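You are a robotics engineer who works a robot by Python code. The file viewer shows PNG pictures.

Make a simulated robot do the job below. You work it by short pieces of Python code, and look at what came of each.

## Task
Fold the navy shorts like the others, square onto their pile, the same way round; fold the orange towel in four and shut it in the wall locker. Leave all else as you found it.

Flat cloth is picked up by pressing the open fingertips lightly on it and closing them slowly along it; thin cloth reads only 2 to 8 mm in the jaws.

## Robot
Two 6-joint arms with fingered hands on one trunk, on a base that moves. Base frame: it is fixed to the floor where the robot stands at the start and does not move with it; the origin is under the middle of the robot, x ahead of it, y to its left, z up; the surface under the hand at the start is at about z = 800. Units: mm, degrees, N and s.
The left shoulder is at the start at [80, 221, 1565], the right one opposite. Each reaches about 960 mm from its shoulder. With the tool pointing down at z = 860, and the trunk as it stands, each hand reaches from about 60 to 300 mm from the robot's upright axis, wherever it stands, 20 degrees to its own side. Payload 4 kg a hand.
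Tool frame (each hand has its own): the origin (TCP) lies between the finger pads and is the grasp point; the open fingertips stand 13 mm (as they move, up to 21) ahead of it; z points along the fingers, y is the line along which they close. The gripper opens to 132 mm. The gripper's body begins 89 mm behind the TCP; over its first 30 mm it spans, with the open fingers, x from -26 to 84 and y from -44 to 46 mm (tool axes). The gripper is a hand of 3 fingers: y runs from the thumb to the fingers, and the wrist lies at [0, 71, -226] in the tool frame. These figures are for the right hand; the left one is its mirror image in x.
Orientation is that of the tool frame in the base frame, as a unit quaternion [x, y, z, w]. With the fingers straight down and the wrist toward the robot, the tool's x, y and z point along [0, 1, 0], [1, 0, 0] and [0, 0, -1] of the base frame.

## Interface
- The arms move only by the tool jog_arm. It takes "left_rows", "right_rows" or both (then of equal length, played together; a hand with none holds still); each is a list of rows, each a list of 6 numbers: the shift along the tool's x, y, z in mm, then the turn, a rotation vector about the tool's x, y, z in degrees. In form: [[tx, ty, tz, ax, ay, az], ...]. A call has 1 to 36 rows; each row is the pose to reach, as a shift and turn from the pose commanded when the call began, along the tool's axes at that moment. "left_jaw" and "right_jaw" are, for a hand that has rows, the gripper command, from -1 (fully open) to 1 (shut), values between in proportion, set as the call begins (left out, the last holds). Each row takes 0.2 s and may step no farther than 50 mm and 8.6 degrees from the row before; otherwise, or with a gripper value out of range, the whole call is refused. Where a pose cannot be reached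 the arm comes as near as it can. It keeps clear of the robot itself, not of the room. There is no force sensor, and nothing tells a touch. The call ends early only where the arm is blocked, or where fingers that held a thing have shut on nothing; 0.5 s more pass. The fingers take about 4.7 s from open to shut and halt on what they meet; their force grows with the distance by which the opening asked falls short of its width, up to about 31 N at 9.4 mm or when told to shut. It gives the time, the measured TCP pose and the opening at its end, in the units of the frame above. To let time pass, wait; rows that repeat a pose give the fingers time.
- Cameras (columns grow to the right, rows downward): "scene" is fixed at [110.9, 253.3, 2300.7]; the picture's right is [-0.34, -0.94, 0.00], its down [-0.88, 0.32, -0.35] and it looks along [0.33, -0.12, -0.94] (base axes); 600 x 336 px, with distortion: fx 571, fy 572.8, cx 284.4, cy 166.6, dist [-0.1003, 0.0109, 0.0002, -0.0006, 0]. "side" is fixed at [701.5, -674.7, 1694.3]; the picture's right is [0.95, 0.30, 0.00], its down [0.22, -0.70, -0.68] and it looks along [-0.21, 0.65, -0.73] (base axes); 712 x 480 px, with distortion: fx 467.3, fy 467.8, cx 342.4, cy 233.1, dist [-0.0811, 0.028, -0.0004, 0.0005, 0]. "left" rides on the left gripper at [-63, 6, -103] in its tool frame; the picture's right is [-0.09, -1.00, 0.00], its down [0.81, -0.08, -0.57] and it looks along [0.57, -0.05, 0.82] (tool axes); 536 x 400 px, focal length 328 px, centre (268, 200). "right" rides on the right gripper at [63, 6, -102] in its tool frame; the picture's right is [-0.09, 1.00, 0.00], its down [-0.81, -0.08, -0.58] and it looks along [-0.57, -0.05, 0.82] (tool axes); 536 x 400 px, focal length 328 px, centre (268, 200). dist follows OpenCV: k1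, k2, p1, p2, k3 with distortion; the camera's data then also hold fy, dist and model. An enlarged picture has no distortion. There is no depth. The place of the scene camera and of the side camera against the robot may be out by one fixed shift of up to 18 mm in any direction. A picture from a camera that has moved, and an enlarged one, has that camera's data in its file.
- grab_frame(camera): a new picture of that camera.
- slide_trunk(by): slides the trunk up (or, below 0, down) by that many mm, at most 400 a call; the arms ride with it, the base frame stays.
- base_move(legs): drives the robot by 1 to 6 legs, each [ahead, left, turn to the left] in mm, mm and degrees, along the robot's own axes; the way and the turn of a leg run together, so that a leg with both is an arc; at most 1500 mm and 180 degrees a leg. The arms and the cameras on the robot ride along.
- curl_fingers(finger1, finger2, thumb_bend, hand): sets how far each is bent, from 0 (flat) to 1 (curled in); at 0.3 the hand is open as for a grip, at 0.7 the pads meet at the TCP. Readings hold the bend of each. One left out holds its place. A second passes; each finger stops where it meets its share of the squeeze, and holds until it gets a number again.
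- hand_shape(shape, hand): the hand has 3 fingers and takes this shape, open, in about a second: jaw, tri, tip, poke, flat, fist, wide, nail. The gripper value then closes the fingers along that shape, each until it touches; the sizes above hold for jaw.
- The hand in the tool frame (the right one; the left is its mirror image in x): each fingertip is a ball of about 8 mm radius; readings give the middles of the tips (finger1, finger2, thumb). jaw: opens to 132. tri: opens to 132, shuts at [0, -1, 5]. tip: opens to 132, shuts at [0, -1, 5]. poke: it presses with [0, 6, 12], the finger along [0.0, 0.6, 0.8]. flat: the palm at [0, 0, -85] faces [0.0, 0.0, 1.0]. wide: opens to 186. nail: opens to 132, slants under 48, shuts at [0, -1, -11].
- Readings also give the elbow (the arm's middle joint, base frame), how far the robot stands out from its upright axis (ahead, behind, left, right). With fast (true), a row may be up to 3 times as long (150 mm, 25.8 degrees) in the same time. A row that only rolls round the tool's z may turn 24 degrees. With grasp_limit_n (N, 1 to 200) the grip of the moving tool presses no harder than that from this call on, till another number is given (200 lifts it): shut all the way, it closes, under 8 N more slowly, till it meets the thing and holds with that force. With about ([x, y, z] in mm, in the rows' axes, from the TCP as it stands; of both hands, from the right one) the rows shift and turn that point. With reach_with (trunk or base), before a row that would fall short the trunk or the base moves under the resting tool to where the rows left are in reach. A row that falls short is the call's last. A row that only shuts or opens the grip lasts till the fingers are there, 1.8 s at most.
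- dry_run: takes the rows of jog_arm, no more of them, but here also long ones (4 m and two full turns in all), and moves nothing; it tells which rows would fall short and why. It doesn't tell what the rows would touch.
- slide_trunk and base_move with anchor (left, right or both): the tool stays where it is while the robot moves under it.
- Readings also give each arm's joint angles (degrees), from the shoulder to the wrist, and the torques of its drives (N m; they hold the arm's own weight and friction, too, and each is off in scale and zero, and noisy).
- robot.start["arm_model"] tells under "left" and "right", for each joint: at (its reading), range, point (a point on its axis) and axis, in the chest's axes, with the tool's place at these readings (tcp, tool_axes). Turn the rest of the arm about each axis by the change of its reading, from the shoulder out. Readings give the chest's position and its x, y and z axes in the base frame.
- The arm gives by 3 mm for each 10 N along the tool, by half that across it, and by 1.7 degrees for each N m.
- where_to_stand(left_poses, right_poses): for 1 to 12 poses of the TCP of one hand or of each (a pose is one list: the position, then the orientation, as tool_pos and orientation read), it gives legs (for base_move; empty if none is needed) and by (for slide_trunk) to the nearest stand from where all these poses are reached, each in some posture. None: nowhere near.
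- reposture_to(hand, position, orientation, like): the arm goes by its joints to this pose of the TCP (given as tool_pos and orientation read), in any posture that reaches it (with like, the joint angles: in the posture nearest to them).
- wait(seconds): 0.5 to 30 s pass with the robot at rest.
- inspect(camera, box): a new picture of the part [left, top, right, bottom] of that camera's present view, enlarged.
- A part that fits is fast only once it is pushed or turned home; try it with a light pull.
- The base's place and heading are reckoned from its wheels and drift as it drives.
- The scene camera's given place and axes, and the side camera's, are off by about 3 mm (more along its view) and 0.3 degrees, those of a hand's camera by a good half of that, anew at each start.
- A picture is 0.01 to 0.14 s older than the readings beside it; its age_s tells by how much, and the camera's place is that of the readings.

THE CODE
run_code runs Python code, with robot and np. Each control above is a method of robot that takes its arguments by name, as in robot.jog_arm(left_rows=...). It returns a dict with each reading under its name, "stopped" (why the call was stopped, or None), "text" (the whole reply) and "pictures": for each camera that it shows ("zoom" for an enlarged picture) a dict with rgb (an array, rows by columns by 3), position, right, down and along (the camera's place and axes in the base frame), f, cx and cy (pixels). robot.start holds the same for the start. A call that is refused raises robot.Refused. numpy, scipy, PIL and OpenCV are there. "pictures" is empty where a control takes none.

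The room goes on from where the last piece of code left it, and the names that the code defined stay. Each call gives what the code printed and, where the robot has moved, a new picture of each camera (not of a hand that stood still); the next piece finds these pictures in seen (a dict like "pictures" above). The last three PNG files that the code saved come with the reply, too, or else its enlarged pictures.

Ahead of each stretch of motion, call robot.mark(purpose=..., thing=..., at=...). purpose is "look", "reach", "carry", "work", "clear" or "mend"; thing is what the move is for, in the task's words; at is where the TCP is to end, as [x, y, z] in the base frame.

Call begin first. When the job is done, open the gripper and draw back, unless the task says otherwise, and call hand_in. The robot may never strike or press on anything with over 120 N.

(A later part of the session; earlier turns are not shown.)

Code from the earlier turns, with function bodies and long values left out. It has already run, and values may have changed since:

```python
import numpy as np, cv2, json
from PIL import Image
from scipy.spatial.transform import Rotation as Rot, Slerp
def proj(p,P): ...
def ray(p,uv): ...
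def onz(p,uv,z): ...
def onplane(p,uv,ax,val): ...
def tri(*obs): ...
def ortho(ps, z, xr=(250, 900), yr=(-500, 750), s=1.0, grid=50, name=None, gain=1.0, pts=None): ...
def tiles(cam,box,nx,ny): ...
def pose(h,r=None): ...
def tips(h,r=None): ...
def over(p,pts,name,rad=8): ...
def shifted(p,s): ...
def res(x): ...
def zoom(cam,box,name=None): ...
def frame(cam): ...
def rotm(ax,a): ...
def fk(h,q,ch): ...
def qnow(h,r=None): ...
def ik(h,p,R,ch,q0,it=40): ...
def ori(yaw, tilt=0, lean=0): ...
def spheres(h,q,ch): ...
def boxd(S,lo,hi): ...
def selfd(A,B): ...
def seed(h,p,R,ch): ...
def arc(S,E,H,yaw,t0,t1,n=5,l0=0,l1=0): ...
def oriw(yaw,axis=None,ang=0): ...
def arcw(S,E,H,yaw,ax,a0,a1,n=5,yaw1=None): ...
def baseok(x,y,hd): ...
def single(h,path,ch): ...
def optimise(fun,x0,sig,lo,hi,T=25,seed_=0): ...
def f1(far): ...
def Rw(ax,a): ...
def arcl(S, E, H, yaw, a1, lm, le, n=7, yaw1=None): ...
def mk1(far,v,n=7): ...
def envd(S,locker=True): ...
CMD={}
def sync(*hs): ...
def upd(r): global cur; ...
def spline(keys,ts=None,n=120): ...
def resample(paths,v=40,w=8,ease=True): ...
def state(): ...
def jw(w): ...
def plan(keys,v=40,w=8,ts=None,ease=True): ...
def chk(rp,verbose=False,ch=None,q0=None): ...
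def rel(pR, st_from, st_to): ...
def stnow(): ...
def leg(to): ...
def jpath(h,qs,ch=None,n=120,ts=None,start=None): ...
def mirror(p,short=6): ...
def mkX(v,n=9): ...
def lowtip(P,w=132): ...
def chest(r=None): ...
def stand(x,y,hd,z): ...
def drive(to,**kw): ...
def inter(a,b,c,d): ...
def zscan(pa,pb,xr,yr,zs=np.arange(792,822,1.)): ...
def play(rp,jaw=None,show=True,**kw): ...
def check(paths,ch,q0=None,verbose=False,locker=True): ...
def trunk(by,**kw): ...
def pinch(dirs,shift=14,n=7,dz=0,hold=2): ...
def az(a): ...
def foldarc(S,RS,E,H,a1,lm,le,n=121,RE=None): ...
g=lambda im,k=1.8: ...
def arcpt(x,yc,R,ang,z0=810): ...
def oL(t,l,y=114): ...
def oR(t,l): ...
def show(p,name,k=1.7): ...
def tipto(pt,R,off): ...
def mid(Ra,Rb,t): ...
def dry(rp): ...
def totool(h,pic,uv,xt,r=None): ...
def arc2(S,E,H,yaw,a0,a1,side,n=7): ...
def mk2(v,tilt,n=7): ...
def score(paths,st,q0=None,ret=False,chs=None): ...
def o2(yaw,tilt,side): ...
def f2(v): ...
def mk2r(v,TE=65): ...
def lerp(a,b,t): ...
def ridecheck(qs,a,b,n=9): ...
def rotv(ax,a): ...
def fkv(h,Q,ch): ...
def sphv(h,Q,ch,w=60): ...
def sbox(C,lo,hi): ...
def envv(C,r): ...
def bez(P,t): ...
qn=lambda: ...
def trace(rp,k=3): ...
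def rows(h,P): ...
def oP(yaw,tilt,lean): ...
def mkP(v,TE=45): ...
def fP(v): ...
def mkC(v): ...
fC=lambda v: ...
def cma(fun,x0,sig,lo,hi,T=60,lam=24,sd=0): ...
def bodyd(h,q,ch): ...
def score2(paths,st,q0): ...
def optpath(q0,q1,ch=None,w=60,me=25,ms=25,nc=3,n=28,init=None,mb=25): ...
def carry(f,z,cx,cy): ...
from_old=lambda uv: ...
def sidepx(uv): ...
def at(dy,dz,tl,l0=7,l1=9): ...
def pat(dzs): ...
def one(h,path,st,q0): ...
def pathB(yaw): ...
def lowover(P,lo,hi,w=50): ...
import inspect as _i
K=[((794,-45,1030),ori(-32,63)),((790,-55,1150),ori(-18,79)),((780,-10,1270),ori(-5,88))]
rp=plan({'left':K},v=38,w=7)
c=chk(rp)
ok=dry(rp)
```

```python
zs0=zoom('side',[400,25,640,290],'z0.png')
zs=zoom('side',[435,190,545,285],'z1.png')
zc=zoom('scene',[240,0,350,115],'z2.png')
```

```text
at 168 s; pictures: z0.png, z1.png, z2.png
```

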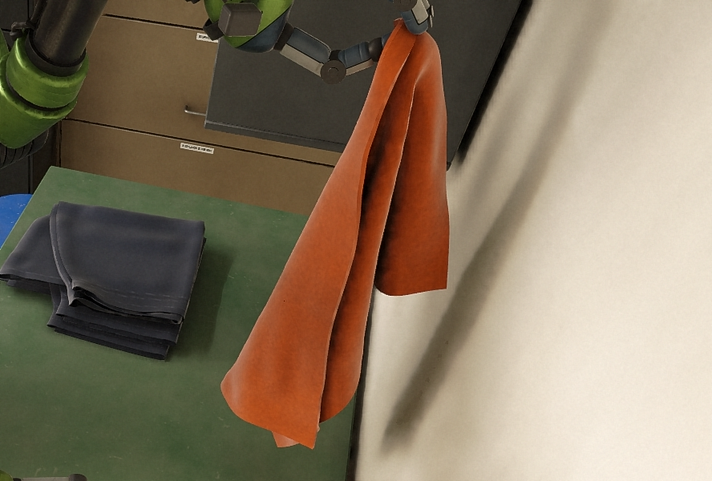

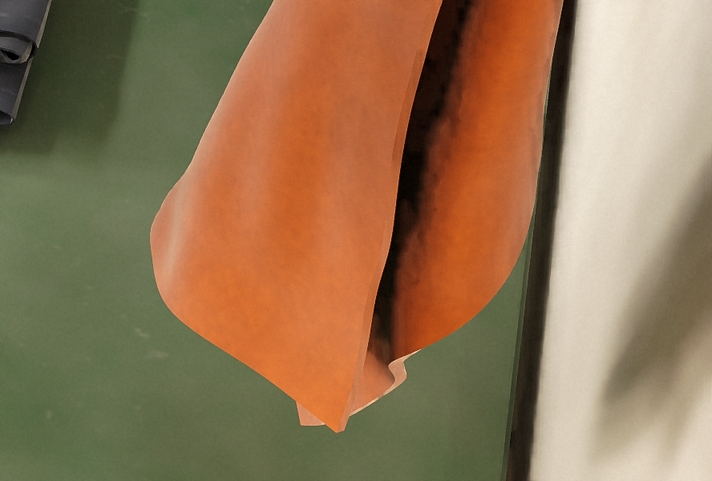

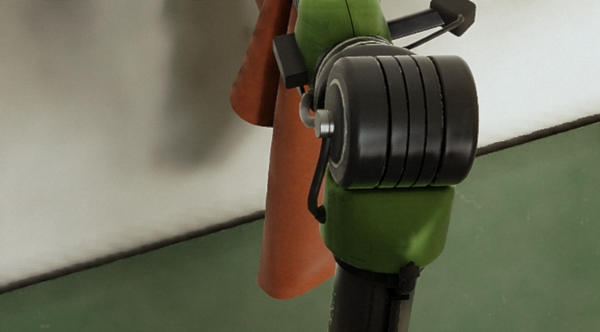

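```python
A0=(zs,(340,431)); 
Bp=pose('left')[0]-np.array([5,-7,0])
for n,uv in dict(A=(340,431),e1=(385,250),e2=(408,120),e3=(440,0),d1=(250,368),d2=(175,312),d3=(150,235),D=(300,424)).items():
    print(n,[ (onz(zs,uv,z).round(0).tolist(), round(float(np.linalg.norm(onz(zs,uv,z)-Bp)))) for z in (880,920,960,1000,1050,1100)])
ridecheck({h:qnow(h) for h in ('left','right')},stnow(),[10,-110,0,stnow()[3]])
print(stnow())
zsA=zs; zs0A=zs0; pLA=pose('left')[0].copy()
```

```text
A [([809.0, 23.0, 880.0], 550), ([804.0, -11.0, 920.0], 509), ([798.0, -45.0, 960.0], 471), ([792.0, -80.0, 1000.0], 436), ([785.0, -123.0, 1050.0], 397), ([778.0, -166.0, 1100.0], 366)]
e1 [([819.0, 139.0, 880.0], 568), ([813.0, 99.0, 920.0], 520), ([806.0, 59.0, 960.0], 474), ([800.0, 19.0, 1000.0], 430), ([793.0, -31.0, 1050.0], 380), ([785.0, -81.0, 1100.0], 338)]
e2 [([822.0, 232.0, 880.0], 598), ([816.0, 187.0, 920.0], 544), ([809.0, 143.0, 960.0], 492), ([803.0, 98.0, 1000.0], 441), ([795.0, 43.0, 1050.0], 382), ([788.0, -13.0, 1100.0], 329)]
e3 [([831.0, 329.0, 880.0], 643), ([824.0, 279.0, 920.0], 584), ([817.0, 230.0, 960.0], 525), ([811.0, 181.0, 1000.0], 468), ([802.0, 119.0, 1050.0], 399), ([794.0, 58.0, 1100.0], 335)]
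d1 [([767.0, 47.0, 880.0], 551), ([763.0, 12.0, 920.0], 509), ([760.0, -24.0, 960.0], 469), ([756.0, -59.0, 1000.0], 432), ([752.0, -104.0, 1050.0], 392), ([747.0, -148.0, 1100.0], 360)]
d2 [([730.0, 70.0, 880.0], 555), ([728.0, 34.0, 920.0], 512), ([726.0, -3.0, 960.0], 471), ([725.0, -39.0, 1000.0], 433), ([722.0, -85.0, 1050.0], 391), ([720.0, -131.0, 1100.0], 357)]
d3 [([711.0, 115.0, 880.0], 565), ([710.0, 76.0, 920.0], 519), ([710.0, 38.0, 960.0], 475), ([709.0, -1.0, 1000.0], 433), ([708.0, -50.0, 1050.0], 387), ([707.0, -98.0, 1100.0], 349)]
D [([792.0, 22.0, 880.0], 549), ([787.0, -13.0, 920.0], 509), ([782.0, -47.0, 960.0], 471), ([778.0, -81.0, 1000.0], 435), ([772.0, -124.0, 1050.0], 397), ([766.0, -167.0, 1100.0], 367)]
[(145, 'wall', 146), (163, 'wall', 138), (155, 'cab', 130), (146, 'cab', 125), (137, 'cab', 120), (128, 'cab', 118), (120, 'cab', 117), (111, 'cab', 118), (102, 'cab', 120)]
[152.2, -25.2, 0.2, 1544.7]
at 168 s; pictures: none, as the robot has not moved
```

```python
robot.mark(purpose='carry',thing='orange towel',at=[638,-95,1428])
r=drive([10,-110,0])
```

```text
[-142.3, -84.6, -0.2] -> [9.5, -108.8, 0.4] [13.5, -109.0, 1544.6]
left [ 638.2  -98.2 1429.1] err [0. 0. 0.] 0.0 w 2.2 q [ -31.   24.  129.  -20. -107.   12.] tipz [1426.1 1423.9 1408.9] tq [-0.71 15.44  4.06 -0.22  1.23  0.08]
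right [ 483.  -399.2 1074.8] err [0. 0. 0.] 0.0 w 79.0 q [ 25. -17. 126.  12. -94. -38.] tipz [1104.5 1104.6 1022.7] tq [ 1.33  3.7   6.61  0.28  0.39 -0.3 ]
at 171 s; pictures: scene, right, left, side
```

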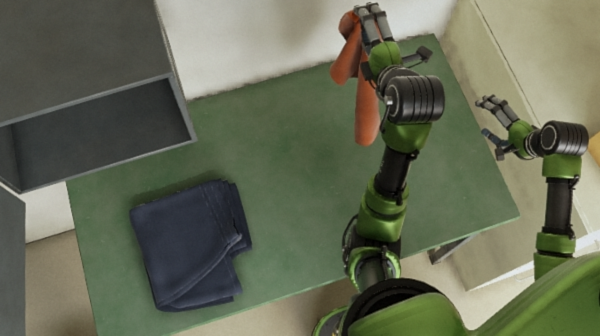

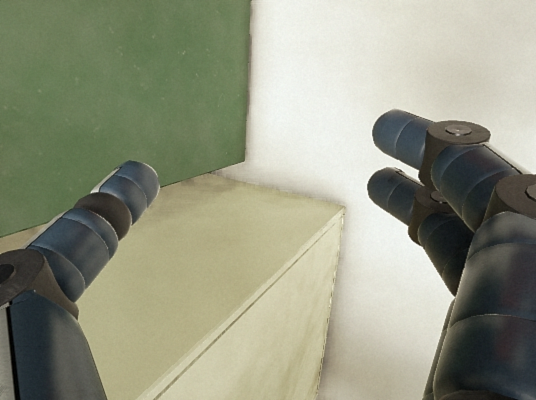

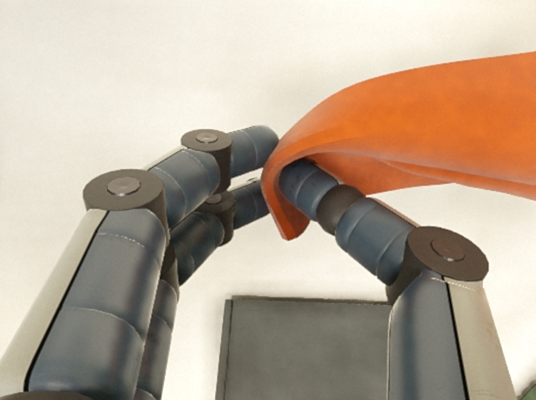

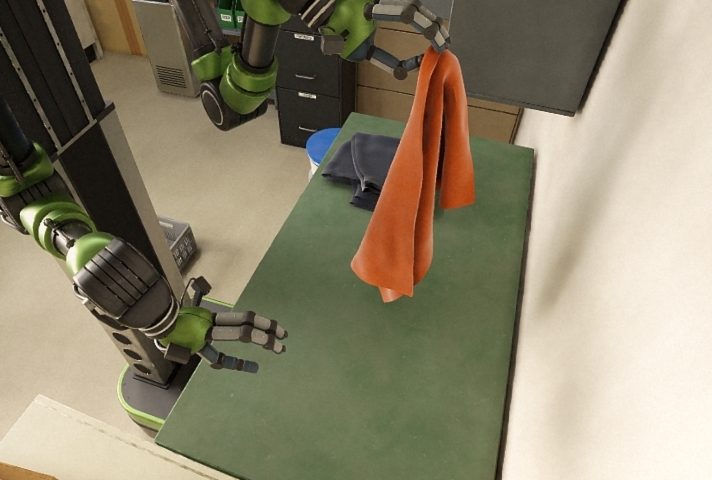

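```python
za=zoom('side',[335,220,450,315],'z0.png')
zc=zoom('scene',[315,0,445,155],'z2.png')
zs=zoom('side',[335,220,450,315],'z1.png')
print(np.abs(za['rgb'].astype(int)-zs['rgb']).mean())
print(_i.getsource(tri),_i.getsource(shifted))
```

```text
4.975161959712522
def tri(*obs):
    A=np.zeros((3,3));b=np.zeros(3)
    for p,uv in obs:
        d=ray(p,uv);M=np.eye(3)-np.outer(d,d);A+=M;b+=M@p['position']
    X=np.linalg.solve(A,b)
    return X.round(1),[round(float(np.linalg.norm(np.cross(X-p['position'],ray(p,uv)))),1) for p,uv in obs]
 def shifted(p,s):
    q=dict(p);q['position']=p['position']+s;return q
at 176 s; pictures: z0.png, z2.png, z1.png
```

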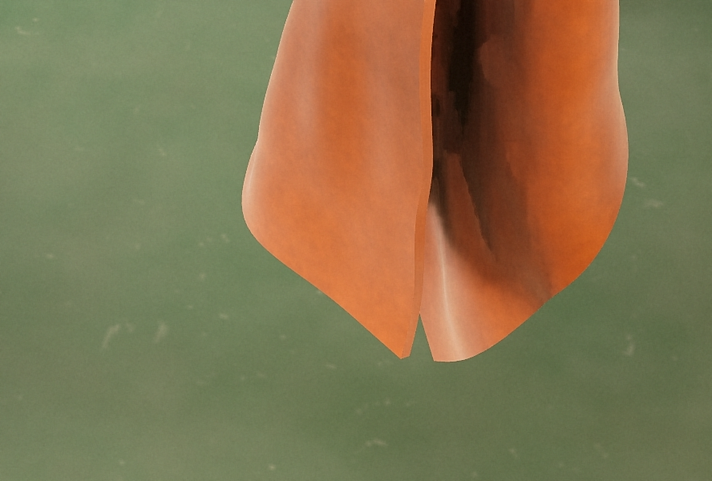

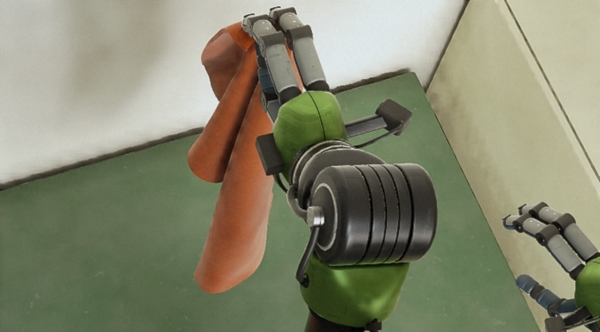

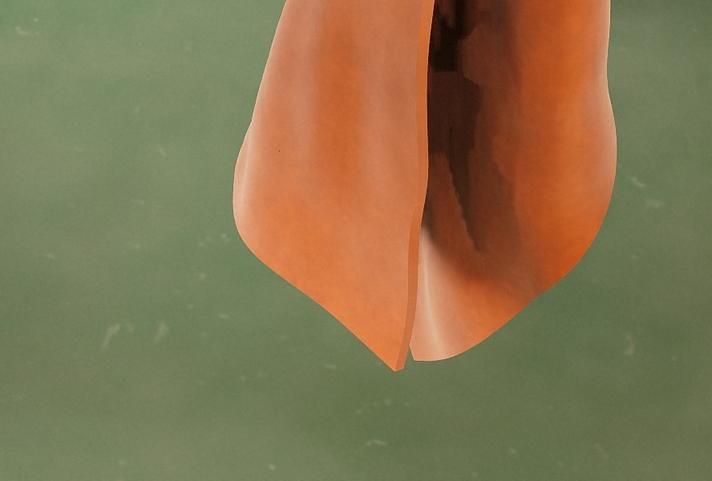

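```python
import time
ims=[];Z=[]
for i in range(8):
    z=zoom('side',[335,220,450,315],'z1.png');Z.append(z);ims.append(cv2.resize(z['rgb'],(356,240)))
Image.fromarray(np.vstack([np.hstack(ims[:4]),np.hstack(ims[4:])])).save('seq.png')
```

```text
at 182 s; pictures: z1.png, seq.png
```

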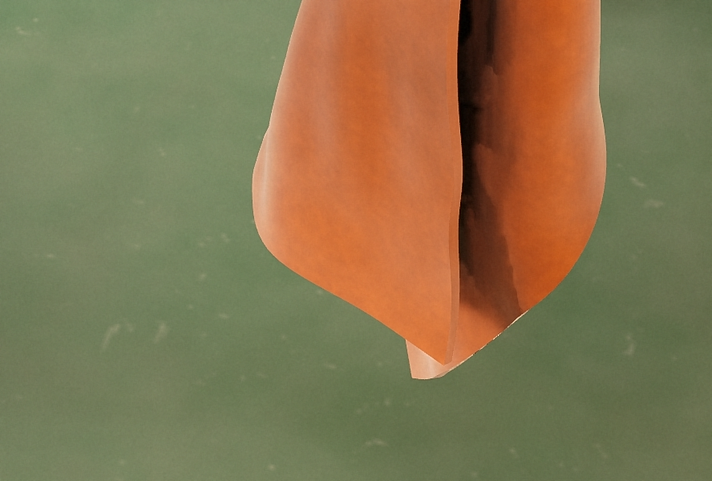

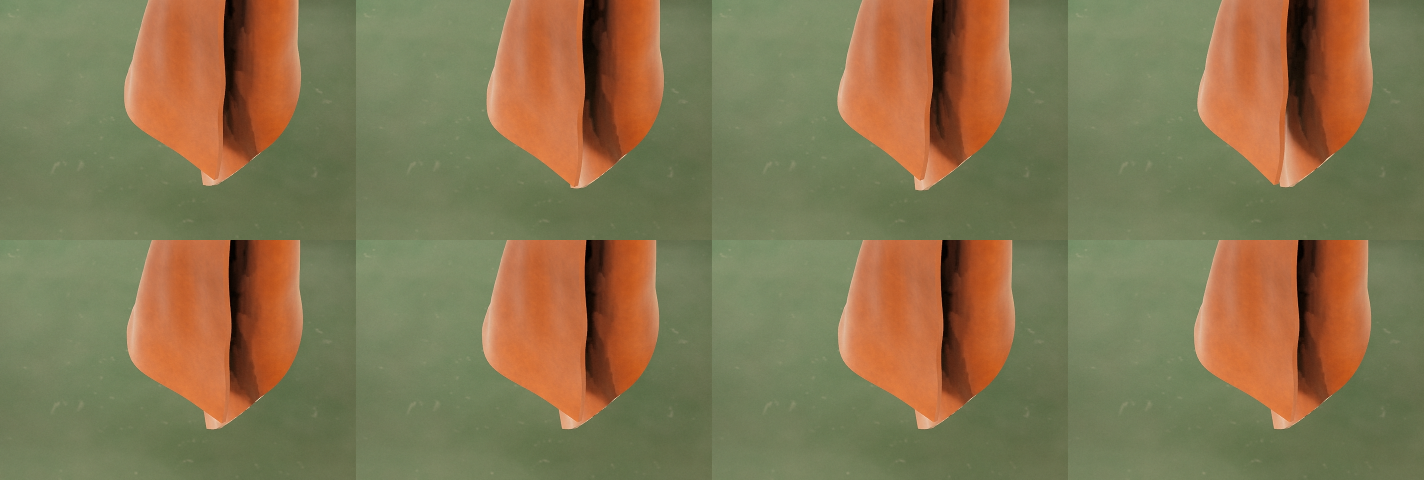

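```python
zs=Z[-1];d=pose('left')[0]-pLA
old=shifted(zsA,d)
for n,(a,b) in dict(A=((340,431),(440,365)),D=((300,424),(414,378)),L=((150,235),(252,195))).items():
    print(n,tri((old,a),(zs,b)))
Bp=pose('left')[0]-np.array([5,-7,0])
for n,uv in dict(A=(445,364),e1=(461,200),e2=(460,20),d1=(350,302),d2=(275,258),d3=(252,195),D=(414,378),r=(606,180),r2=(550,290)).items():
    print(n,[ (onz(zs,uv,z).round(0).tolist(), round(float(np.linalg.norm(onz(zs,uv,z)-Bp)))) for z in (880,920,960,1000,1050,1100)])
zc=zoom('scene',[315,0,445,155],'z2.png')
print('scene bottom of A-lobe', [onz(zc,(212,293),z).round(0) for z in (900,930,960)], [onz(zc,(197,270),z).round(0) for z in (900,930,960)],[onz(zc,(265,245),z).round(0) for z in (900,930,960)])
```

```text
A (array([ 656.8, -131.8,  958.5]), [0.0, 0.0])
D (array([ 645.2, -123.3,  941.1]), [4.4, 4.4])
L (array([ 570.5, -104.6, 1007.8]), [6.7, 6.7])
A [([655.0, -73.0, 880.0], 550), ([657.0, -102.0, 920.0], 510), ([659.0, -132.0, 960.0], 472), ([661.0, -161.0, 1000.0], 436), ([663.0, -198.0, 1050.0], 395), ([665.0, -236.0, 1100.0], 361)]
e1 [([643.0, 18.0, 880.0], 560), ([645.0, -16.0, 920.0], 515), ([648.0, -50.0, 960.0], 471), ([650.0, -84.0, 1000.0], 430), ([654.0, -126.0, 1050.0], 381), ([657.0, -169.0, 1100.0], 339)]
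e2 [([619.0, 129.0, 880.0], 592), ([623.0, 90.0, 920.0], 540), ([627.0, 50.0, 960.0], 490), ([630.0, 11.0, 1000.0], 441), ([635.0, -38.0, 1050.0], 383), ([639.0, -88.0, 1100.0], 329)]
d1 [([609.0, -53.0, 880.0], 551), ([613.0, -83.0, 920.0], 510), ([617.0, -114.0, 960.0], 470), ([621.0, -145.0, 1000.0], 433), ([626.0, -183.0, 1050.0], 390), ([632.0, -221.0, 1100.0], 354)]
d2 [([571.0, -39.0, 880.0], 555), ([577.0, -70.0, 920.0], 513), ([583.0, -102.0, 960.0], 472), ([589.0, -133.0, 1000.0], 433), ([597.0, -172.0, 1050.0], 389), ([604.0, -211.0, 1100.0], 351)]
d3 [([552.0, -7.0, 880.0], 561), ([559.0, -40.0, 920.0], 517), ([566.0, -73.0, 960.0], 474), ([573.0, -106.0, 1000.0], 434), ([582.0, -147.0, 1050.0], 387), ([590.0, -188.0, 1100.0], 346)]
D [([644.0, -84.0, 880.0], 549), ([646.0, -113.0, 920.0], 510), ([649.0, -142.0, 960.0], 472), ([651.0, -171.0, 1000.0], 437), ([654.0, -207.0, 1050.0], 397), ([657.0, -244.0, 1100.0], 363)]
r [([703.0, 50.0, 880.0], 571), ([703.0, 14.0, 920.0], 525), ([702.0, -21.0, 960.0], 479), ([702.0, -57.0, 1000.0], 436), ([701.0, -101.0, 1050.0], 385), ([701.0, -146.0, 1100.0], 340)]
r2 [([690.0, -20.0, 880.0], 557), ([690.0, -52.0, 920.0], 514), ([691.0, -84.0, 960.0], 473), ([691.0, -117.0, 1000.0], 434), ([691.0, -157.0, 1050.0], 389), ([691.0, -197.0, 1100.0], 351)]
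scene bottom of A-lobe [array([620., -91., 900.]), array([609., -84., 930.]), array([598., -76., 960.])] [array([656., -85., 900.]), array([644., -78., 930.]), array([632., -70., 960.])] [array([ 660., -180.,  900.]), array([ 648., -171.,  930.]), array([ 636., -161.,  960.])]
at 182 s; pictures: z2.png
```

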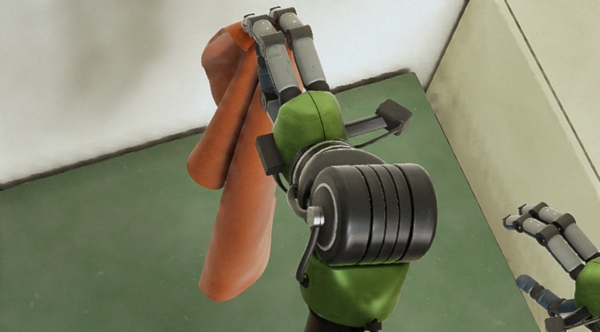

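```python
ch=chest()
def Lo(psi,tilt,rho): return ori(psi,tilt)*Rot.from_euler('z',rho,degrees=True)
for P in [(640,-100,1429),(600,-100,1429),(660,-140,1429),(700,-100,1429)]:
  for psi,tilt,rho in [(-70,88,0),(-70,100,0),(-60,88,20),(-60,88,30),(-70,88,20),(-80,88,0),(-80,100,10),(-45,88,45)]:
    q,er=ik('left',np.array(P,float),Lo(psi,tilt,rho),ch,qnow('left'))
    print(P,psi,tilt,rho,q.round(),round(er,1),np.round(envd(spheres('left',q,ch))[0]))
def Ro(azm,elev=0,roll=0):
    z=np.array([np.cos(np.radians(azm))*np.cos(np.radians(elev)),np.sin(np.radians(azm))*np.cos(np.radians(elev)),np.sin(np.radians(elev))])
    y=az(azm-90);x=np.cross(y,z)
    return Rot.from_matrix(np.array([x,y,z]).T)*Rot.from_euler('z',roll,degrees=True)
for a in (50,60,70,80,90):
  for P in [(610,-135,980),(580,-220,980)]:
    q,er=ik('right',np.array(P,float),Ro(a),ch,qnow('right'))
    print('R',a,P,q.round(),round(er,1),envd(spheres('right',q,ch)))
```

```text
(640, -100, 1429) -70 88 0 [  -1.   34.  110.   49. -113.  -37.] 0.0 106.0
(640, -100, 1429) -70 100 0 [   1.   28.  109.   56. -100.  -40.] 0.0 91.0
(640, -100, 1429) -60 88 20 [  -5.   28.  121.   30. -103.  -46.] 0.0 154.0
(640, -100, 1429) -60 88 30 [ -5.  26. 123.  25. -98. -54.] 0.0 162.0
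(640, -100, 1429) -70 88 20 [  -2.   31.  115.   39. -105.  -53.] 0.0 121.0
(640, -100, 1429) -80 88 0 [   1.   38.  102.   54. -115.  -45.] 4.0 89.0
(640, -100, 1429) -80 100 10 [   2.   32.  104.   59. -101.  -55.] 0.0 76.0
(640, -100, 1429) -45 88 45 [-14.  21. 130.  -0. -90. -54.] 0.0 229.0
(600, -100, 1429) -70 88 0 [  -1.   30.  118.   51. -115.  -33.] 3.2 123.0
(600, -100, 1429) -70 100 0 [   1.   24.  118.   57. -103.  -37.] 0.0 110.0
(600, -100, 1429) -60 88 20 [  -5.   24.  129.   30. -107.  -44.] 0.0 176.0
(600, -100, 1429) -60 88 30 [  -6.   23.  130.   25. -102.  -52.] 0.0 186.0
(600, -100, 1429) -70 88 20 [  -2.   27.  122.   40. -108.  -51.] 0.0 141.0
(600, -100, 1429) -80 88 0 [   1.   34.  110.   56. -115.  -41.] 17.8 98.0
(600, -100, 1429) -80 100 10 [   2.   27.  112.   59. -103.  -52.] 0.0 89.0
(600, -100, 1429) -45 88 45 [-16.  17. 137.  -2. -93. -53.] 0.0 246.0
(660, -140, 1429) -70 88 0 [  -5.   36.  105.   45. -109.  -37.] 0.1 139.0
(660, -140, 1429) -70 100 0 [ -4.  31. 105.  53. -97. -40.] 0.0 124.0
(660, -140, 1429) -60 88 20 [ -10.   30.  116.   26. -100.  -45.] 0.0 180.0
(660, -140, 1429) -60 88 30 [-10.  29. 118.  21. -95. -52.] 0.0 188.0
(660, -140, 1429) -70 88 20 [  -6.   34.  110.   36. -101.  -53.] 0.0 151.0
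(660, -140, 1429) -80 88 0 [  -4.   40.   97.   51. -112.  -45.] 0.0 127.0
(660, -140, 1429) -80 100 10 [ -3.  34.  99.  56. -97. -55.] 0.0 113.0
(660, -140, 1429) -45 88 45 [-19.  24. 125.  -5. -87. -51.] 0.0 245.0
(700, -100, 1429) -70 88 0 [  -1.   41.   97.   47. -108.  -42.] 0.0 98.0
(700, -100, 1429) -70 100 0 [  1.  36.  96.  55. -97. -45.] 0.0 81.0
(700, -100, 1429) -60 88 20 [ -4.  34. 109.  30. -98. -49.] 0.0 131.0
(700, -100, 1429) -60 88 30 [ -5.  32. 111.  26. -93. -57.] 0.0 137.0
(700, -100, 1429) -70 88 20 [  -1.   38.  102.   39. -100.  -58.] 0.1 105.0
(700, -100, 1429) -80 88 0 [   0.   45.   87.   52. -111.  -51.] 0.0 88.0
(700, -100, 1429) -80 100 10 [  1.  39.  89.  58. -97. -61.] 0.1 72.0
(700, -100, 1429) -45 88 45 [-12.  27. 119.   1. -85. -55.] 0.0 203.0
R 50 (610, -135, 980) [  3.  21.  35.  88. -93. -35.] 0.0 (np.float64(117.99795491301632), 'table')
R 50 (580, -220, 980) [  16.   16.   42.   82. -103.  -33.] 0.0 (np.float64(42.67197695101083), 'cab')
R 60 (610, -135, 980) [   5.   33.   15.   80. -101.  -45.] 148.0 (np.float64(115.15276366296064), 'cab')
R 60 (580, -220, 980) [  16.   34.   15.   71. -108.  -49.] 29.4 (np.float64(25.17071960828605), 'cab')
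R 70 (610, -135, 980) [   5.   53.   15.   67. -101.  -63.] 195.6 (np.float64(118.08204059089405), 'wall')
R 70 (580, -220, 980) [  15.   49.   15.   60. -108.  -62.] 195.7 (np.float64(65.28872270873305), 'cab')
R 80 (610, -135, 980) [   4.   49.   15.   61. -111.  -57.] 356.4 (np.float64(142.93885759656143), 'wall')
R 80 (580, -220, 980) [  14.   56.   15.   51. -110.  -67.] 309.4 (np.float64(113.27831911259466), 'wall')
R 90 (610, -135, 980) [   3.   64.   15.   50. -108.  -69.] 420.6 (np.float64(61.23391492235271), 'wall')
R 90 (580, -220, 980) [  12.   68.   15.   41. -108.  -74.] 344.2 (np.float64(58.963038077793044), 'wall')
at 182 s; pictures: none, as the robot has not moved
```

```python
PL=np.array([635,-80,1505.]);RL=Lo(-76,104,8)
Apred=PL+np.array([-33,-34,-471]);ap=70
G=Apred+22*az(80)+np.array([0,0,24]);pre=G-105*az(ap)
print(Apred,G,pre)
for P in (G,pre):
    q,er=ik('right',P,Ro(ap,-3),ch,[10,15,60,80,-100,-35]);print(q.round(),round(er,1),envd(spheres('right',q,ch)))
R0=CMD['right'][1];L0=CMD['left'][1]
K={'left':[((637,-90,1468),mid(L0,RL,.5)),(PL,RL)],'right':[((530,-318,1072),mid(R0,Ro(ap,-3),.5)),(pre,Ro(ap,-3))]}
rp=plan(K,v=25,w=5)
c=chk(rp,True);ok=dry(rp)
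```

```text
[ 602. -114. 1034.] [ 605.82025991  -92.33422943 1058.        ] [ 569.90814486 -191.00195462 1058.        ]
[   0.   25.   46.   81. -108.  -19.] 0.0 (np.float64(156.3682706140936), 'cab')
[  12.   19.   55.   78. -115.  -18.] 25.7 (np.float64(59.966016908980336), 'cab')
0 l [ 638.  -98. 1431.] [ -30.   24.  130.  -17. -107.   10.] 0.2 284 wall | 0 r [ 486. -396. 1075.] [ 26. -16. 125.  14. -96. -37.] 0.0 110 cab | self 233
1 l [ 638.  -97. 1435.] [ -27.   24.  131.  -13. -106.    7.] 0.0 284 wall | 1 r [ 491. -389. 1075.] [  26.  -13.  124.   17. -101.  -36.] 0.0 112 cab | self 237
2 l [ 638.  -96. 1440.] [ -25.   23.  132.   -8. -105.    5.] 0.0 283 wall | 2 r [ 496. -382. 1075.] [  26.  -11.  121.   21. -105.  -35.] 0.0 113 cab | self 243
3 l [ 638.  -95. 1444.] [ -23.   23.  132.   -3. -104.    2.] 0.0 282 wall | 3 r [ 501. -374. 1074.] [  26.   -8.  119.   24. -108.  -34.] 0.0 115 cab | self 250
4 l [ 638.  -94. 1448.] [ -20.   23.  133.    2. -103.   -1.] 0.0 274 locker | 4 r [ 507. -365. 1074.] [  26.   -6.  116.   27. -111.  -32.] 0.0 116 cab | self 258
5 l [ 638.  -94. 1452.] [ -18.   23.  133.    7. -102.   -4.] 0.0 259 locker | 5 r [ 512. -356. 1074.] [  26.   -4.  114.   31. -114.  -30.] 0.0 117 cab | self 266
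6 l [ 637.  -93. 1456.] [ -15.   23.  132.   12. -102.   -6.] 0.0 244 locker | 6 r [ 516. -347. 1073.] [  26.   -2.  110.   35. -115.  -28.] 5.4 119 cab | self 275
7 l [ 637.  -92. 1460.] [ -13.   23.  132.   17. -101.   -9.] 0.0 229 locker | 7 r [ 521. -337. 1073.] [  25.   -0.  107.   38. -115.  -26.] 15.1 120 cab | self 284
8 l [ 637.  -91. 1465.] [ -11.   24.  131.   22. -100.  -12.] 0.0 214 locker | 8 r [ 526. -327. 1072.] [  25.    1.  104.   42. -115.  -24.] 23.0 120 cab | self 292
9 l [ 637.  -90. 1469.] [  -8.   24.  130.   26. -100.  -15.] 0.0 199 locker | 9 r [ 531. -316. 1072.] [  24.    3.  100.   46. -115.  -22.] 29.2 119 cab | self 301
10 l [ 637.  -89. 1473.] [  -6.   25.  128.   31. -100.  -18.] 0.0 184 locker | 10 r [ 535. -305. 1071.] [  24.    5.   97.   50. -115.  -21.] 33.5 115 cab | self 302
11 l [ 637.  -88. 1477.] [  -4.   26.  127.   36. -100.  -21.] 0.0 169 locker | 11 r [ 540. -294. 1070.] [  23.    6.   93.   53. -115.  -19.] 36.0 106 cab | self 302
12 l [ 636.  -87. 1481.] [  -3.   27.  125.   40. -100.  -24.] 0.0 154 locker | 12 r [ 544. -281. 1069.] [  22.    8.   88.   57. -115.  -18.] 37.0 95 cab | self 302
13 l [ 636.  -86. 1485.] [  -1.   28.  123.   44. -100.  -27.] 0.0 140 locker | 13 r [ 549. -268. 1068.] [  21.    9.   84.   61. -115.  -17.] 36.7 83 cab | self 302
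14 l [ 636.  -85. 1489.] [   0.   30.  120.   48. -100.  -30.] 0.0 125 locker | 14 r [ 553. -254. 1066.] [  19.   11.   79.   64. -115.  -16.] 35.4 71 cab | self 302
15 l [ 636.  -84. 1493.] [   1.   31.  118.   52. -100.  -33.] 0.0 112 locker | 15 r [ 557. -240. 1064.] [  18.   13.   74.   68. -115.  -16.] 33.4 62 cab | self 302
16 l [ 636.  -83. 1496.] [   2.   32.  115.   56. -101.  -36.] 0.0 99 locker | 16 r [ 561. -225. 1062.] [  16.   14.   69.   71. -115.  -16.] 30.9 56 cab | self 302
17 l [ 635.  -81. 1500.] [   3.   34.  112.   59. -101.  -40.] 0.0 88 locker | 17 r [ 565. -210. 1060.] [  14.   16.   63.   74. -115.  -16.] 28.4 54 cab | self 302
18 l [ 635.  -80. 1504.] [   4.   35.  110.   62. -102.  -42.] 0.0 79 locker | 18 r [ 569. -197. 1059.] [  13.   18.   57.   77. -115.  -18.] 26.4 57 cab | self 302
19 l [ 635.  -80. 1505.] [   4.   36.  109.   63. -102.  -43.] 0.1 76 locker | 19 r [ 570. -191. 1058.] [  12.   19.   55.   78. -115.  -18.] 25.7 60 cab | self 302
rows 20 {'err': 37.0, 'jm': 0, 'elbow': 55, 'sd': 233, 'ed': (54, 'cab')}
right hand would fall short: row 8, 9, 10, 11, 12, 13, 14, 15, 16, 17, 18, 19, 20 (row 8: joint 5 at its end (1 is at the shoulder); short by 10.0 mm and 5.0 degrees; the last pose is in reach with the trunk moved by -350.0 mm; with reach_with the robot looks for a place from which the rows are in reach)
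left fingertips at the last pose, as now bent (base frame): [[622.0, -88.0, 1511.0], [645.0, -82.0, 1512.0], [636.0, -84.0, 1495.0]]
right fingertips at the last pose, as now bent (base frame): [[614.0, -202.0, 1070.0], [614.0, -203.0, 1046.0], [523.0, -171.0, 1058.0]]
at 182 s; pictures: scene, side
```

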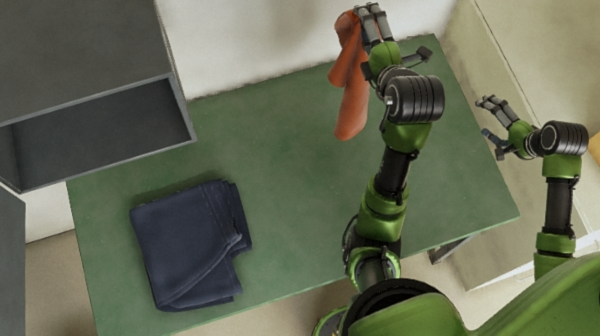

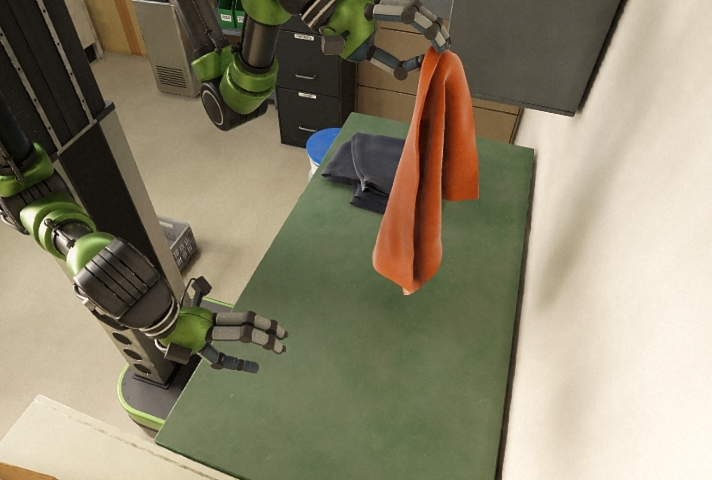

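```python
ims=[];Z=[];T=[]
for i in range(8):
    r=robot.wait(seconds=1.0);T.append(r['time_s'])
    z=zoom('side',[335,220,465,315],'z1.png');Z.append(z);ims.append(cv2.resize(z['rgb'],(356,240)))
print(T)
Image.fromarray(np.vstack([np.hstack(ims[:4]),np.hstack(ims[4:])])).save('seq.png')
```

```text
[183.3, 185.0, 186.0, 187.0, 188.0, 189.0, 190.0, 191.0]
at 191 s; pictures: scene, side, z1.png, seq.png
```

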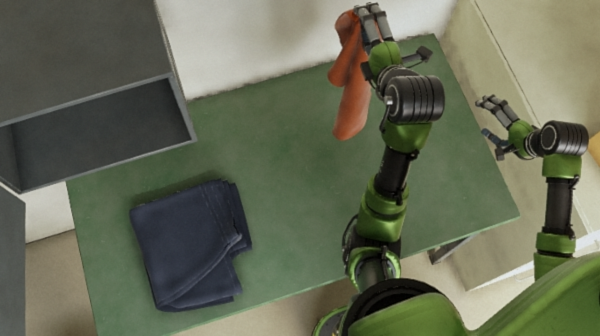

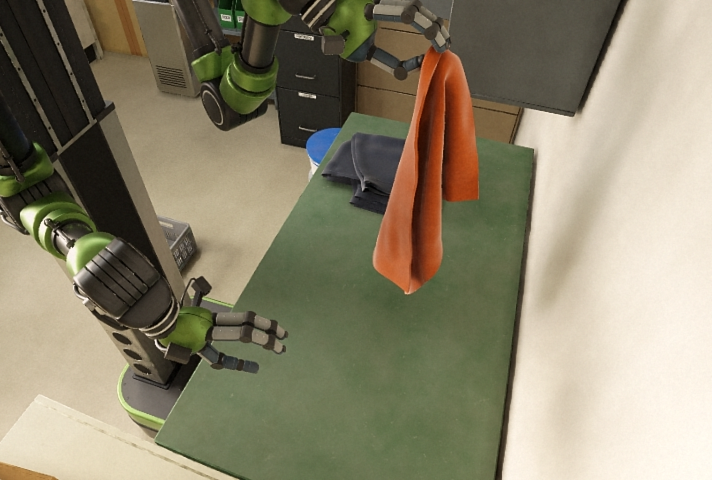

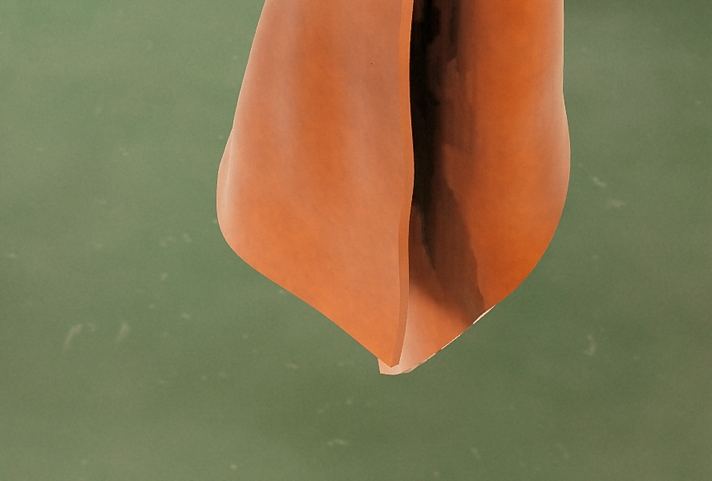

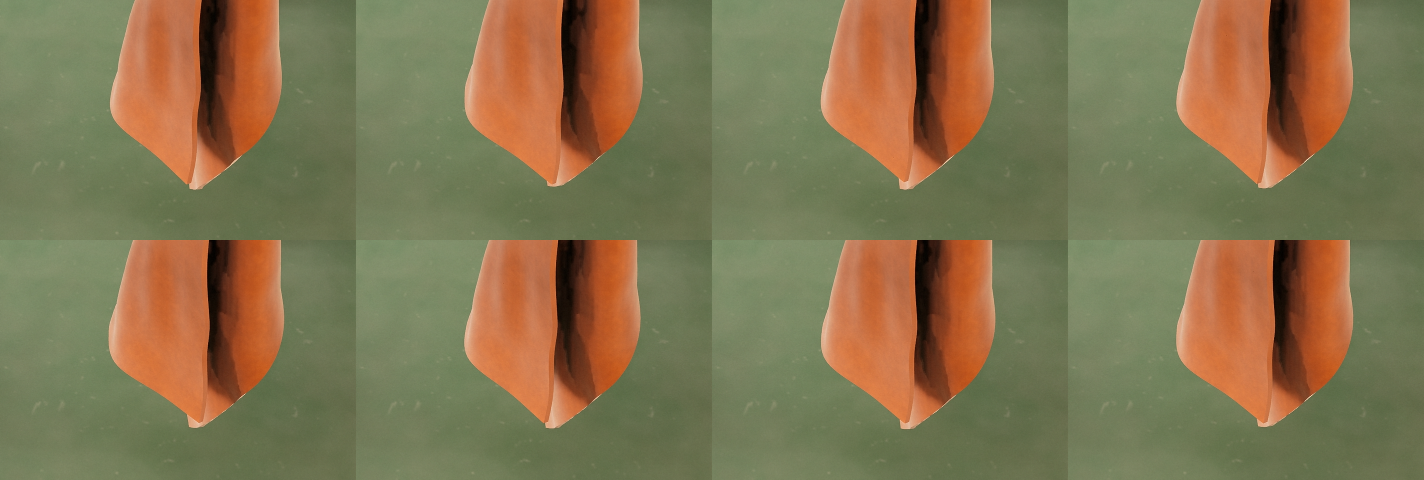

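```python
PL=np.array([645,-90,1505.]);RL=Lo(-86,105,8)
Apred=PL+np.array([-39,-27,-471]);ap=56
G=Apred+22*az(68)+np.array([0,0,24]);pre=G-115*az(ap)
print(Apred,G,pre)
RR=Ro(ap,0)
for P in (G,pre):
    q,er=ik('right',P,RR,ch,[10,15,60,80,-100,-35]);print(q.round(),round(er,1),envd(spheres('right',q,ch)))
R0=CMD['right'][1];L0=CMD['left'][1]
K={'left':[((642,-94,1468),mid(L0,RL,.5)),(PL,RL)],'right':[((522,-290,1070),mid(R0,RR,.45)),(pre,RR)]}
rp=plan(K,v=25,w=5)
c=chk(rp,True);ok=dry(rp)
```

```text
[ 606. -117. 1034.] [ 614.24134506  -96.6019552  1058.        ] [ 549.93416116 -191.94127604 1058.        ]
[ -1.  16.  58.  89. -95. -17.] 0.2 (np.float64(159.52110990078265), 'cab')
[  13.    6.   71.   86. -108.  -14.] 0.1 (np.float64(65.47919728839075), 'cab')
0 l [ 638.  -98. 1431.] [ -29.   24.  130.  -17. -107.   10.] 0.0 284 wall | 0 r [ 486. -392. 1075.] [ 25. -16. 126.  14. -96. -37.] 0.3 113 cab | self 235
1 l [ 639.  -97. 1436.] [ -26.   24.  131.  -11. -105.    7.] 0.0 283 wall | 1 r [ 491. -379. 1074.] [ 24. -15. 124.  17. -99. -34.] 0.0 119 cab | self 243
2 l [ 639.  -97. 1441.] [ -23.   23.  132.   -5. -104.    3.] 0.0 281 wall | 2 r [ 496. -365. 1074.] [  24.  -13.  123.   21. -101.  -32.] 0.0 125 cab | self 251
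3 l [ 640.  -96. 1446.] [ -20.   23.  132.    2. -103.   -0.] 0.0 274 locker | 3 r [ 501. -352. 1074.] [  23.  -12.  121.   25. -103.  -30.] 0.0 130 cab | self 260
4 l [ 640.  -96. 1450.] [ -17.   23.  132.    8. -102.   -4.] 0.0 255 locker | 4 r [ 505. -339. 1073.] [  22.  -10.  119.   28. -105.  -27.] 0.0 136 cab | self 269
5 l [ 641.  -95. 1455.] [ -14.   23.  131.   14. -101.   -7.] 0.0 236 locker | 5 r [ 510. -326. 1072.] [  22.   -9.  117.   32. -106.  -25.] 0.0 141 cab | self 278
6 l [ 641.  -95. 1459.] [ -11.   24.  130.   21. -100.  -11.] 0.0 217 locker | 6 r [ 514. -313. 1071.] [  21.   -8.  114.   36. -108.  -23.] 0.0 144 cab | self 288
7 l [ 642.  -94. 1464.] [  -9.   25.  129.   26. -100.  -14.] 0.0 198 locker | 7 r [ 518. -301. 1071.] [  21.   -6.  112.   41. -108.  -21.] 0.0 145 cab | self 297
8 l [ 642.  -94. 1468.] [ -7.  26. 127.  32. -99. -18.] 0.0 181 locker | 8 r [ 522. -290. 1070.] [  21.   -5.  109.   45. -109.  -19.] 0.0 140 cab | self 302
9 l [ 642.  -94. 1472.] [ -5.  27. 125.  37. -99. -21.] 0.0 164 locker | 9 r [ 525. -279. 1069.] [  20.   -4.  106.   49. -109.  -17.] 0.0 131 cab | self 302
10 l [ 643.  -93. 1476.] [ -3.  28. 123.  41. -99. -24.] 0.0 148 locker | 10 r [ 529. -269. 1068.] [  20.   -3.  103.   53. -109.  -16.] 0.0 120 cab | self 302
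11 l [ 643.  -93. 1480.] [ -1.  29. 120.  46. -99. -28.] 0.0 133 locker | 11 r [ 532. -259. 1067.] [  19.   -2.  100.   57. -109.  -15.] 0.0 109 cab | self 302
12 l [ 643.  -92. 1483.] [ -0.  30. 117.  50. -99. -31.] 0.0 119 locker | 12 r [ 535. -249. 1066.] [  19.   -1.   96.   61. -109.  -14.] 0.0 98 cab | self 302
13 l [ 644.  -92. 1487.] [   1.   32.  115.   53. -100.  -34.] 0.0 106 locker | 13 r [ 537. -239. 1065.] [  18.   -0.   93.   65. -109.  -13.] 0.0 88 cab | self 302
14 l [ 644.  -92. 1490.] [   2.   33.  112.   57. -100.  -37.] 0.0 95 locker | 14 r [ 540. -230. 1064.] [  17.    1.   89.   69. -109.  -13.] 0.0 78 cab | self 302
15 l [ 644.  -91. 1494.] [   2.   35.  109.   60. -101.  -41.] 0.0 85 locker | 15 r [ 542. -221. 1063.] [  17.    2.   85.   73. -109.  -13.] 0.0 71 cab | self 302
16 l [ 644.  -91. 1497.] [   3.   37.  105.   63. -102.  -44.] 0.0 76 locker | 16 r [ 545. -212. 1061.] [  16.    3.   81.   77. -109.  -13.] 0.0 65 cab | self 302
17 l [ 645.  -90. 1501.] [   3.   38.  102.   66. -103.  -47.] 0.0 71 locker | 17 r [ 547. -203. 1060.] [  15.    4.   76.   81. -108.  -13.] 0.0 63 cab | self 302
18 l [ 645.  -90. 1504.] [   3.   40.   99.   68. -104.  -50.] 0.0 68 locker | 18 r [ 549. -195. 1059.] [  14.    5.   72.   84. -108.  -14.] 0.0 64 cab | self 302
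19 l [ 645.  -90. 1505.] [   3.   41.   98.   69. -104.  -51.] 0.1 67 locker | 19 r [ 550. -192. 1058.] [  13.    6.   71.   86. -108.  -14.] 0.1 65 cab | self 302
rows 20 {'err': 0.3, 'jm': 6, 'elbow': 71, 'sd': 235, 'ed': (63, 'cab')}
dry ok
at 191 s; pictures: scene, side
```

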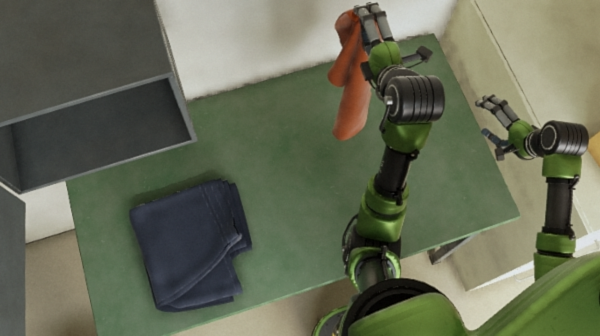

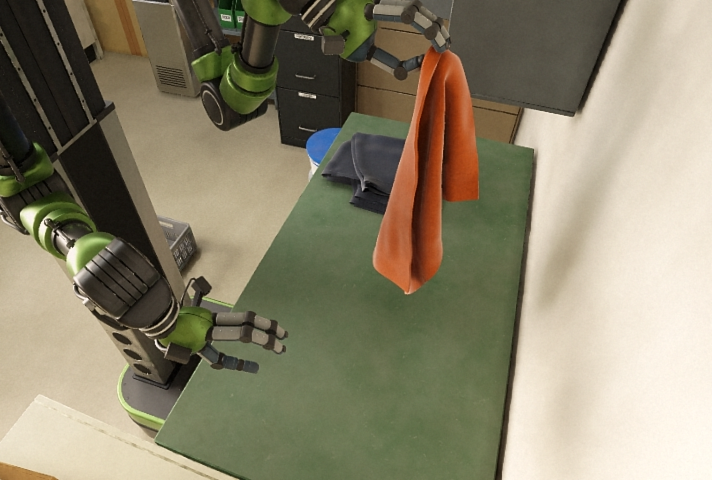

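```python
if c['err']<1 and ok:
    robot.mark(purpose='reach',thing='orange towel',at=[float(v) for v in pre.round()])
    r=play(rp,jaw={'right':jw(46)})
    robot.wait(seconds=6)
    zs=zoom('side',[335,150,480,300],'z1.png');zc=zoom('scene',[300,20,440,175],'z2.png')
```

```text
left [ 643.2  -90.2 1505.8] err [-1.8 -0.2  0.8] 0.3 w 2.2 q [   3.   40.   99.   69. -104.  -51.] tipz [1502.9 1503.8 1486.9] tq [-1.100e-01  2.126e+01  5.240e+00  8.800e-01  1.280e+00 -1.000e-02]
right [ 549.1 -191.7 1058.6] err [-0.8  0.2  0.6] 0.2 w 45.5 q [  13.    6.   71.   85. -108.  -14.] tipz [1062.1 1038.4 1050.6] tq [ 0.7  11.25  5.31  0.8  -0.19 -0.44]
at 202 s; pictures: scene, right, left, side, z1.png, z2.png
```

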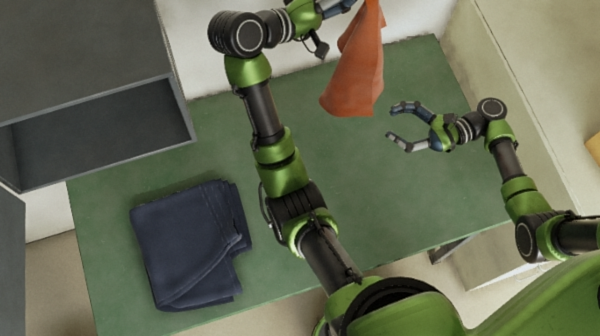

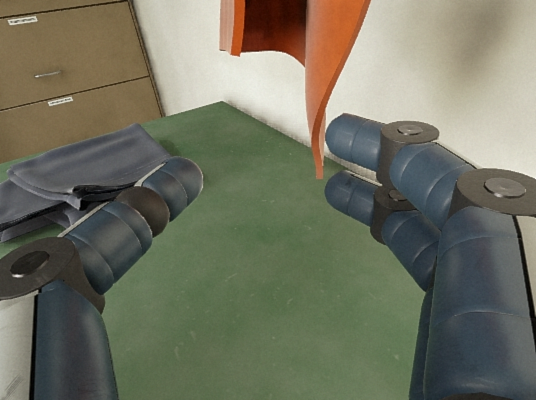

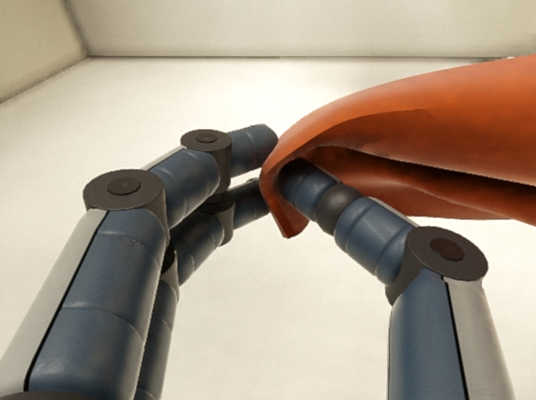

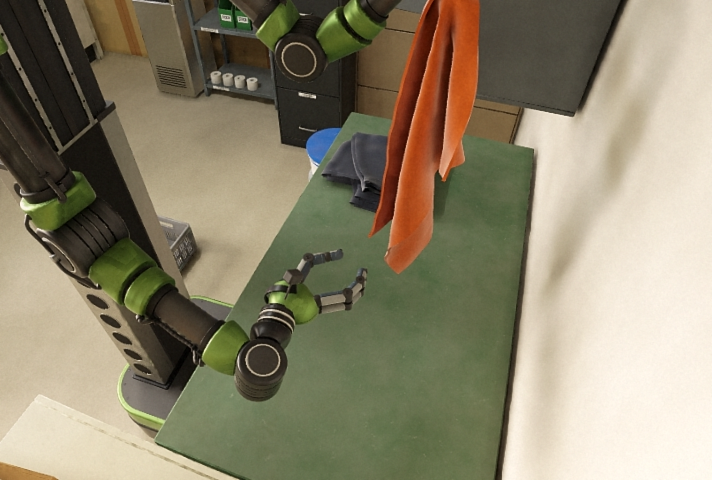

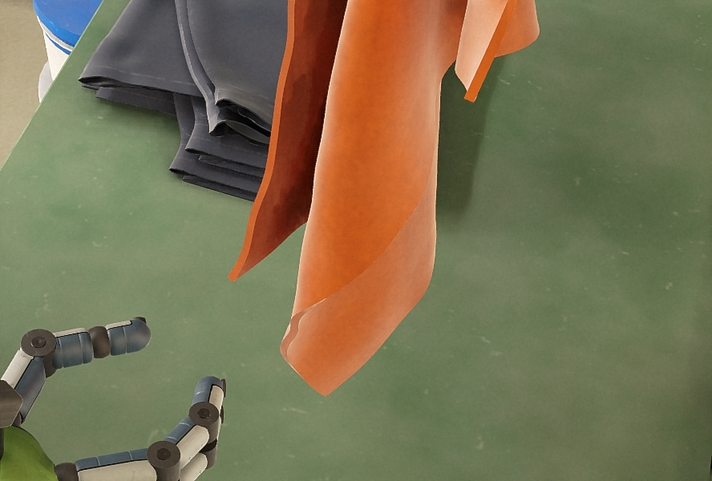

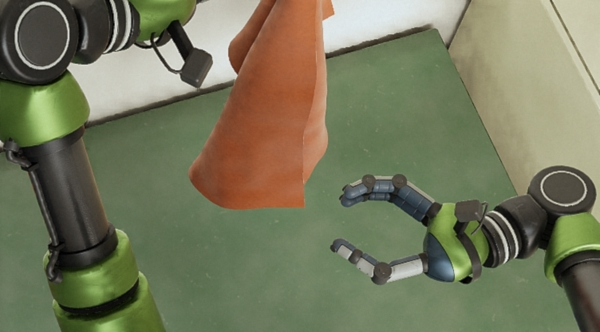

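```python
robot.wait(seconds=4)
pr=frame('right');zs=zoom('side',[320,170,440,300],'z1.png');zc=zoom('scene',[310,60,440,165],'z2.png')
zr=zoom('right',[180,0,380,200],'z3.png')
T=tips('right');print(T)
over(zs,T,'z1.png',5);over(zc,T,'z2.png',5)
```

```text
[[ 577.55631399 -205.11415758 1070.08253328]
 [ 577.65299515 -204.78748144 1046.38139543]
 [ 524.57526641 -170.64323495 1058.59061915]]
[ 577.6 -205.1 1070.1] [286.  390.8]
[ 577.7 -204.8 1046.4] [284.9 421.4]
[ 524.6 -170.6 1058.6] [199.6 325. ]
[ 577.6 -205.1 1070.1] [366.7 156.3]
[ 577.7 -204.8 1046.4] [360.6 169.8]
[ 524.6 -170.6 1058.6] [350.1 236.4]
at 206 s; pictures: scene, side, z3.png, z1.png, z2.png
```

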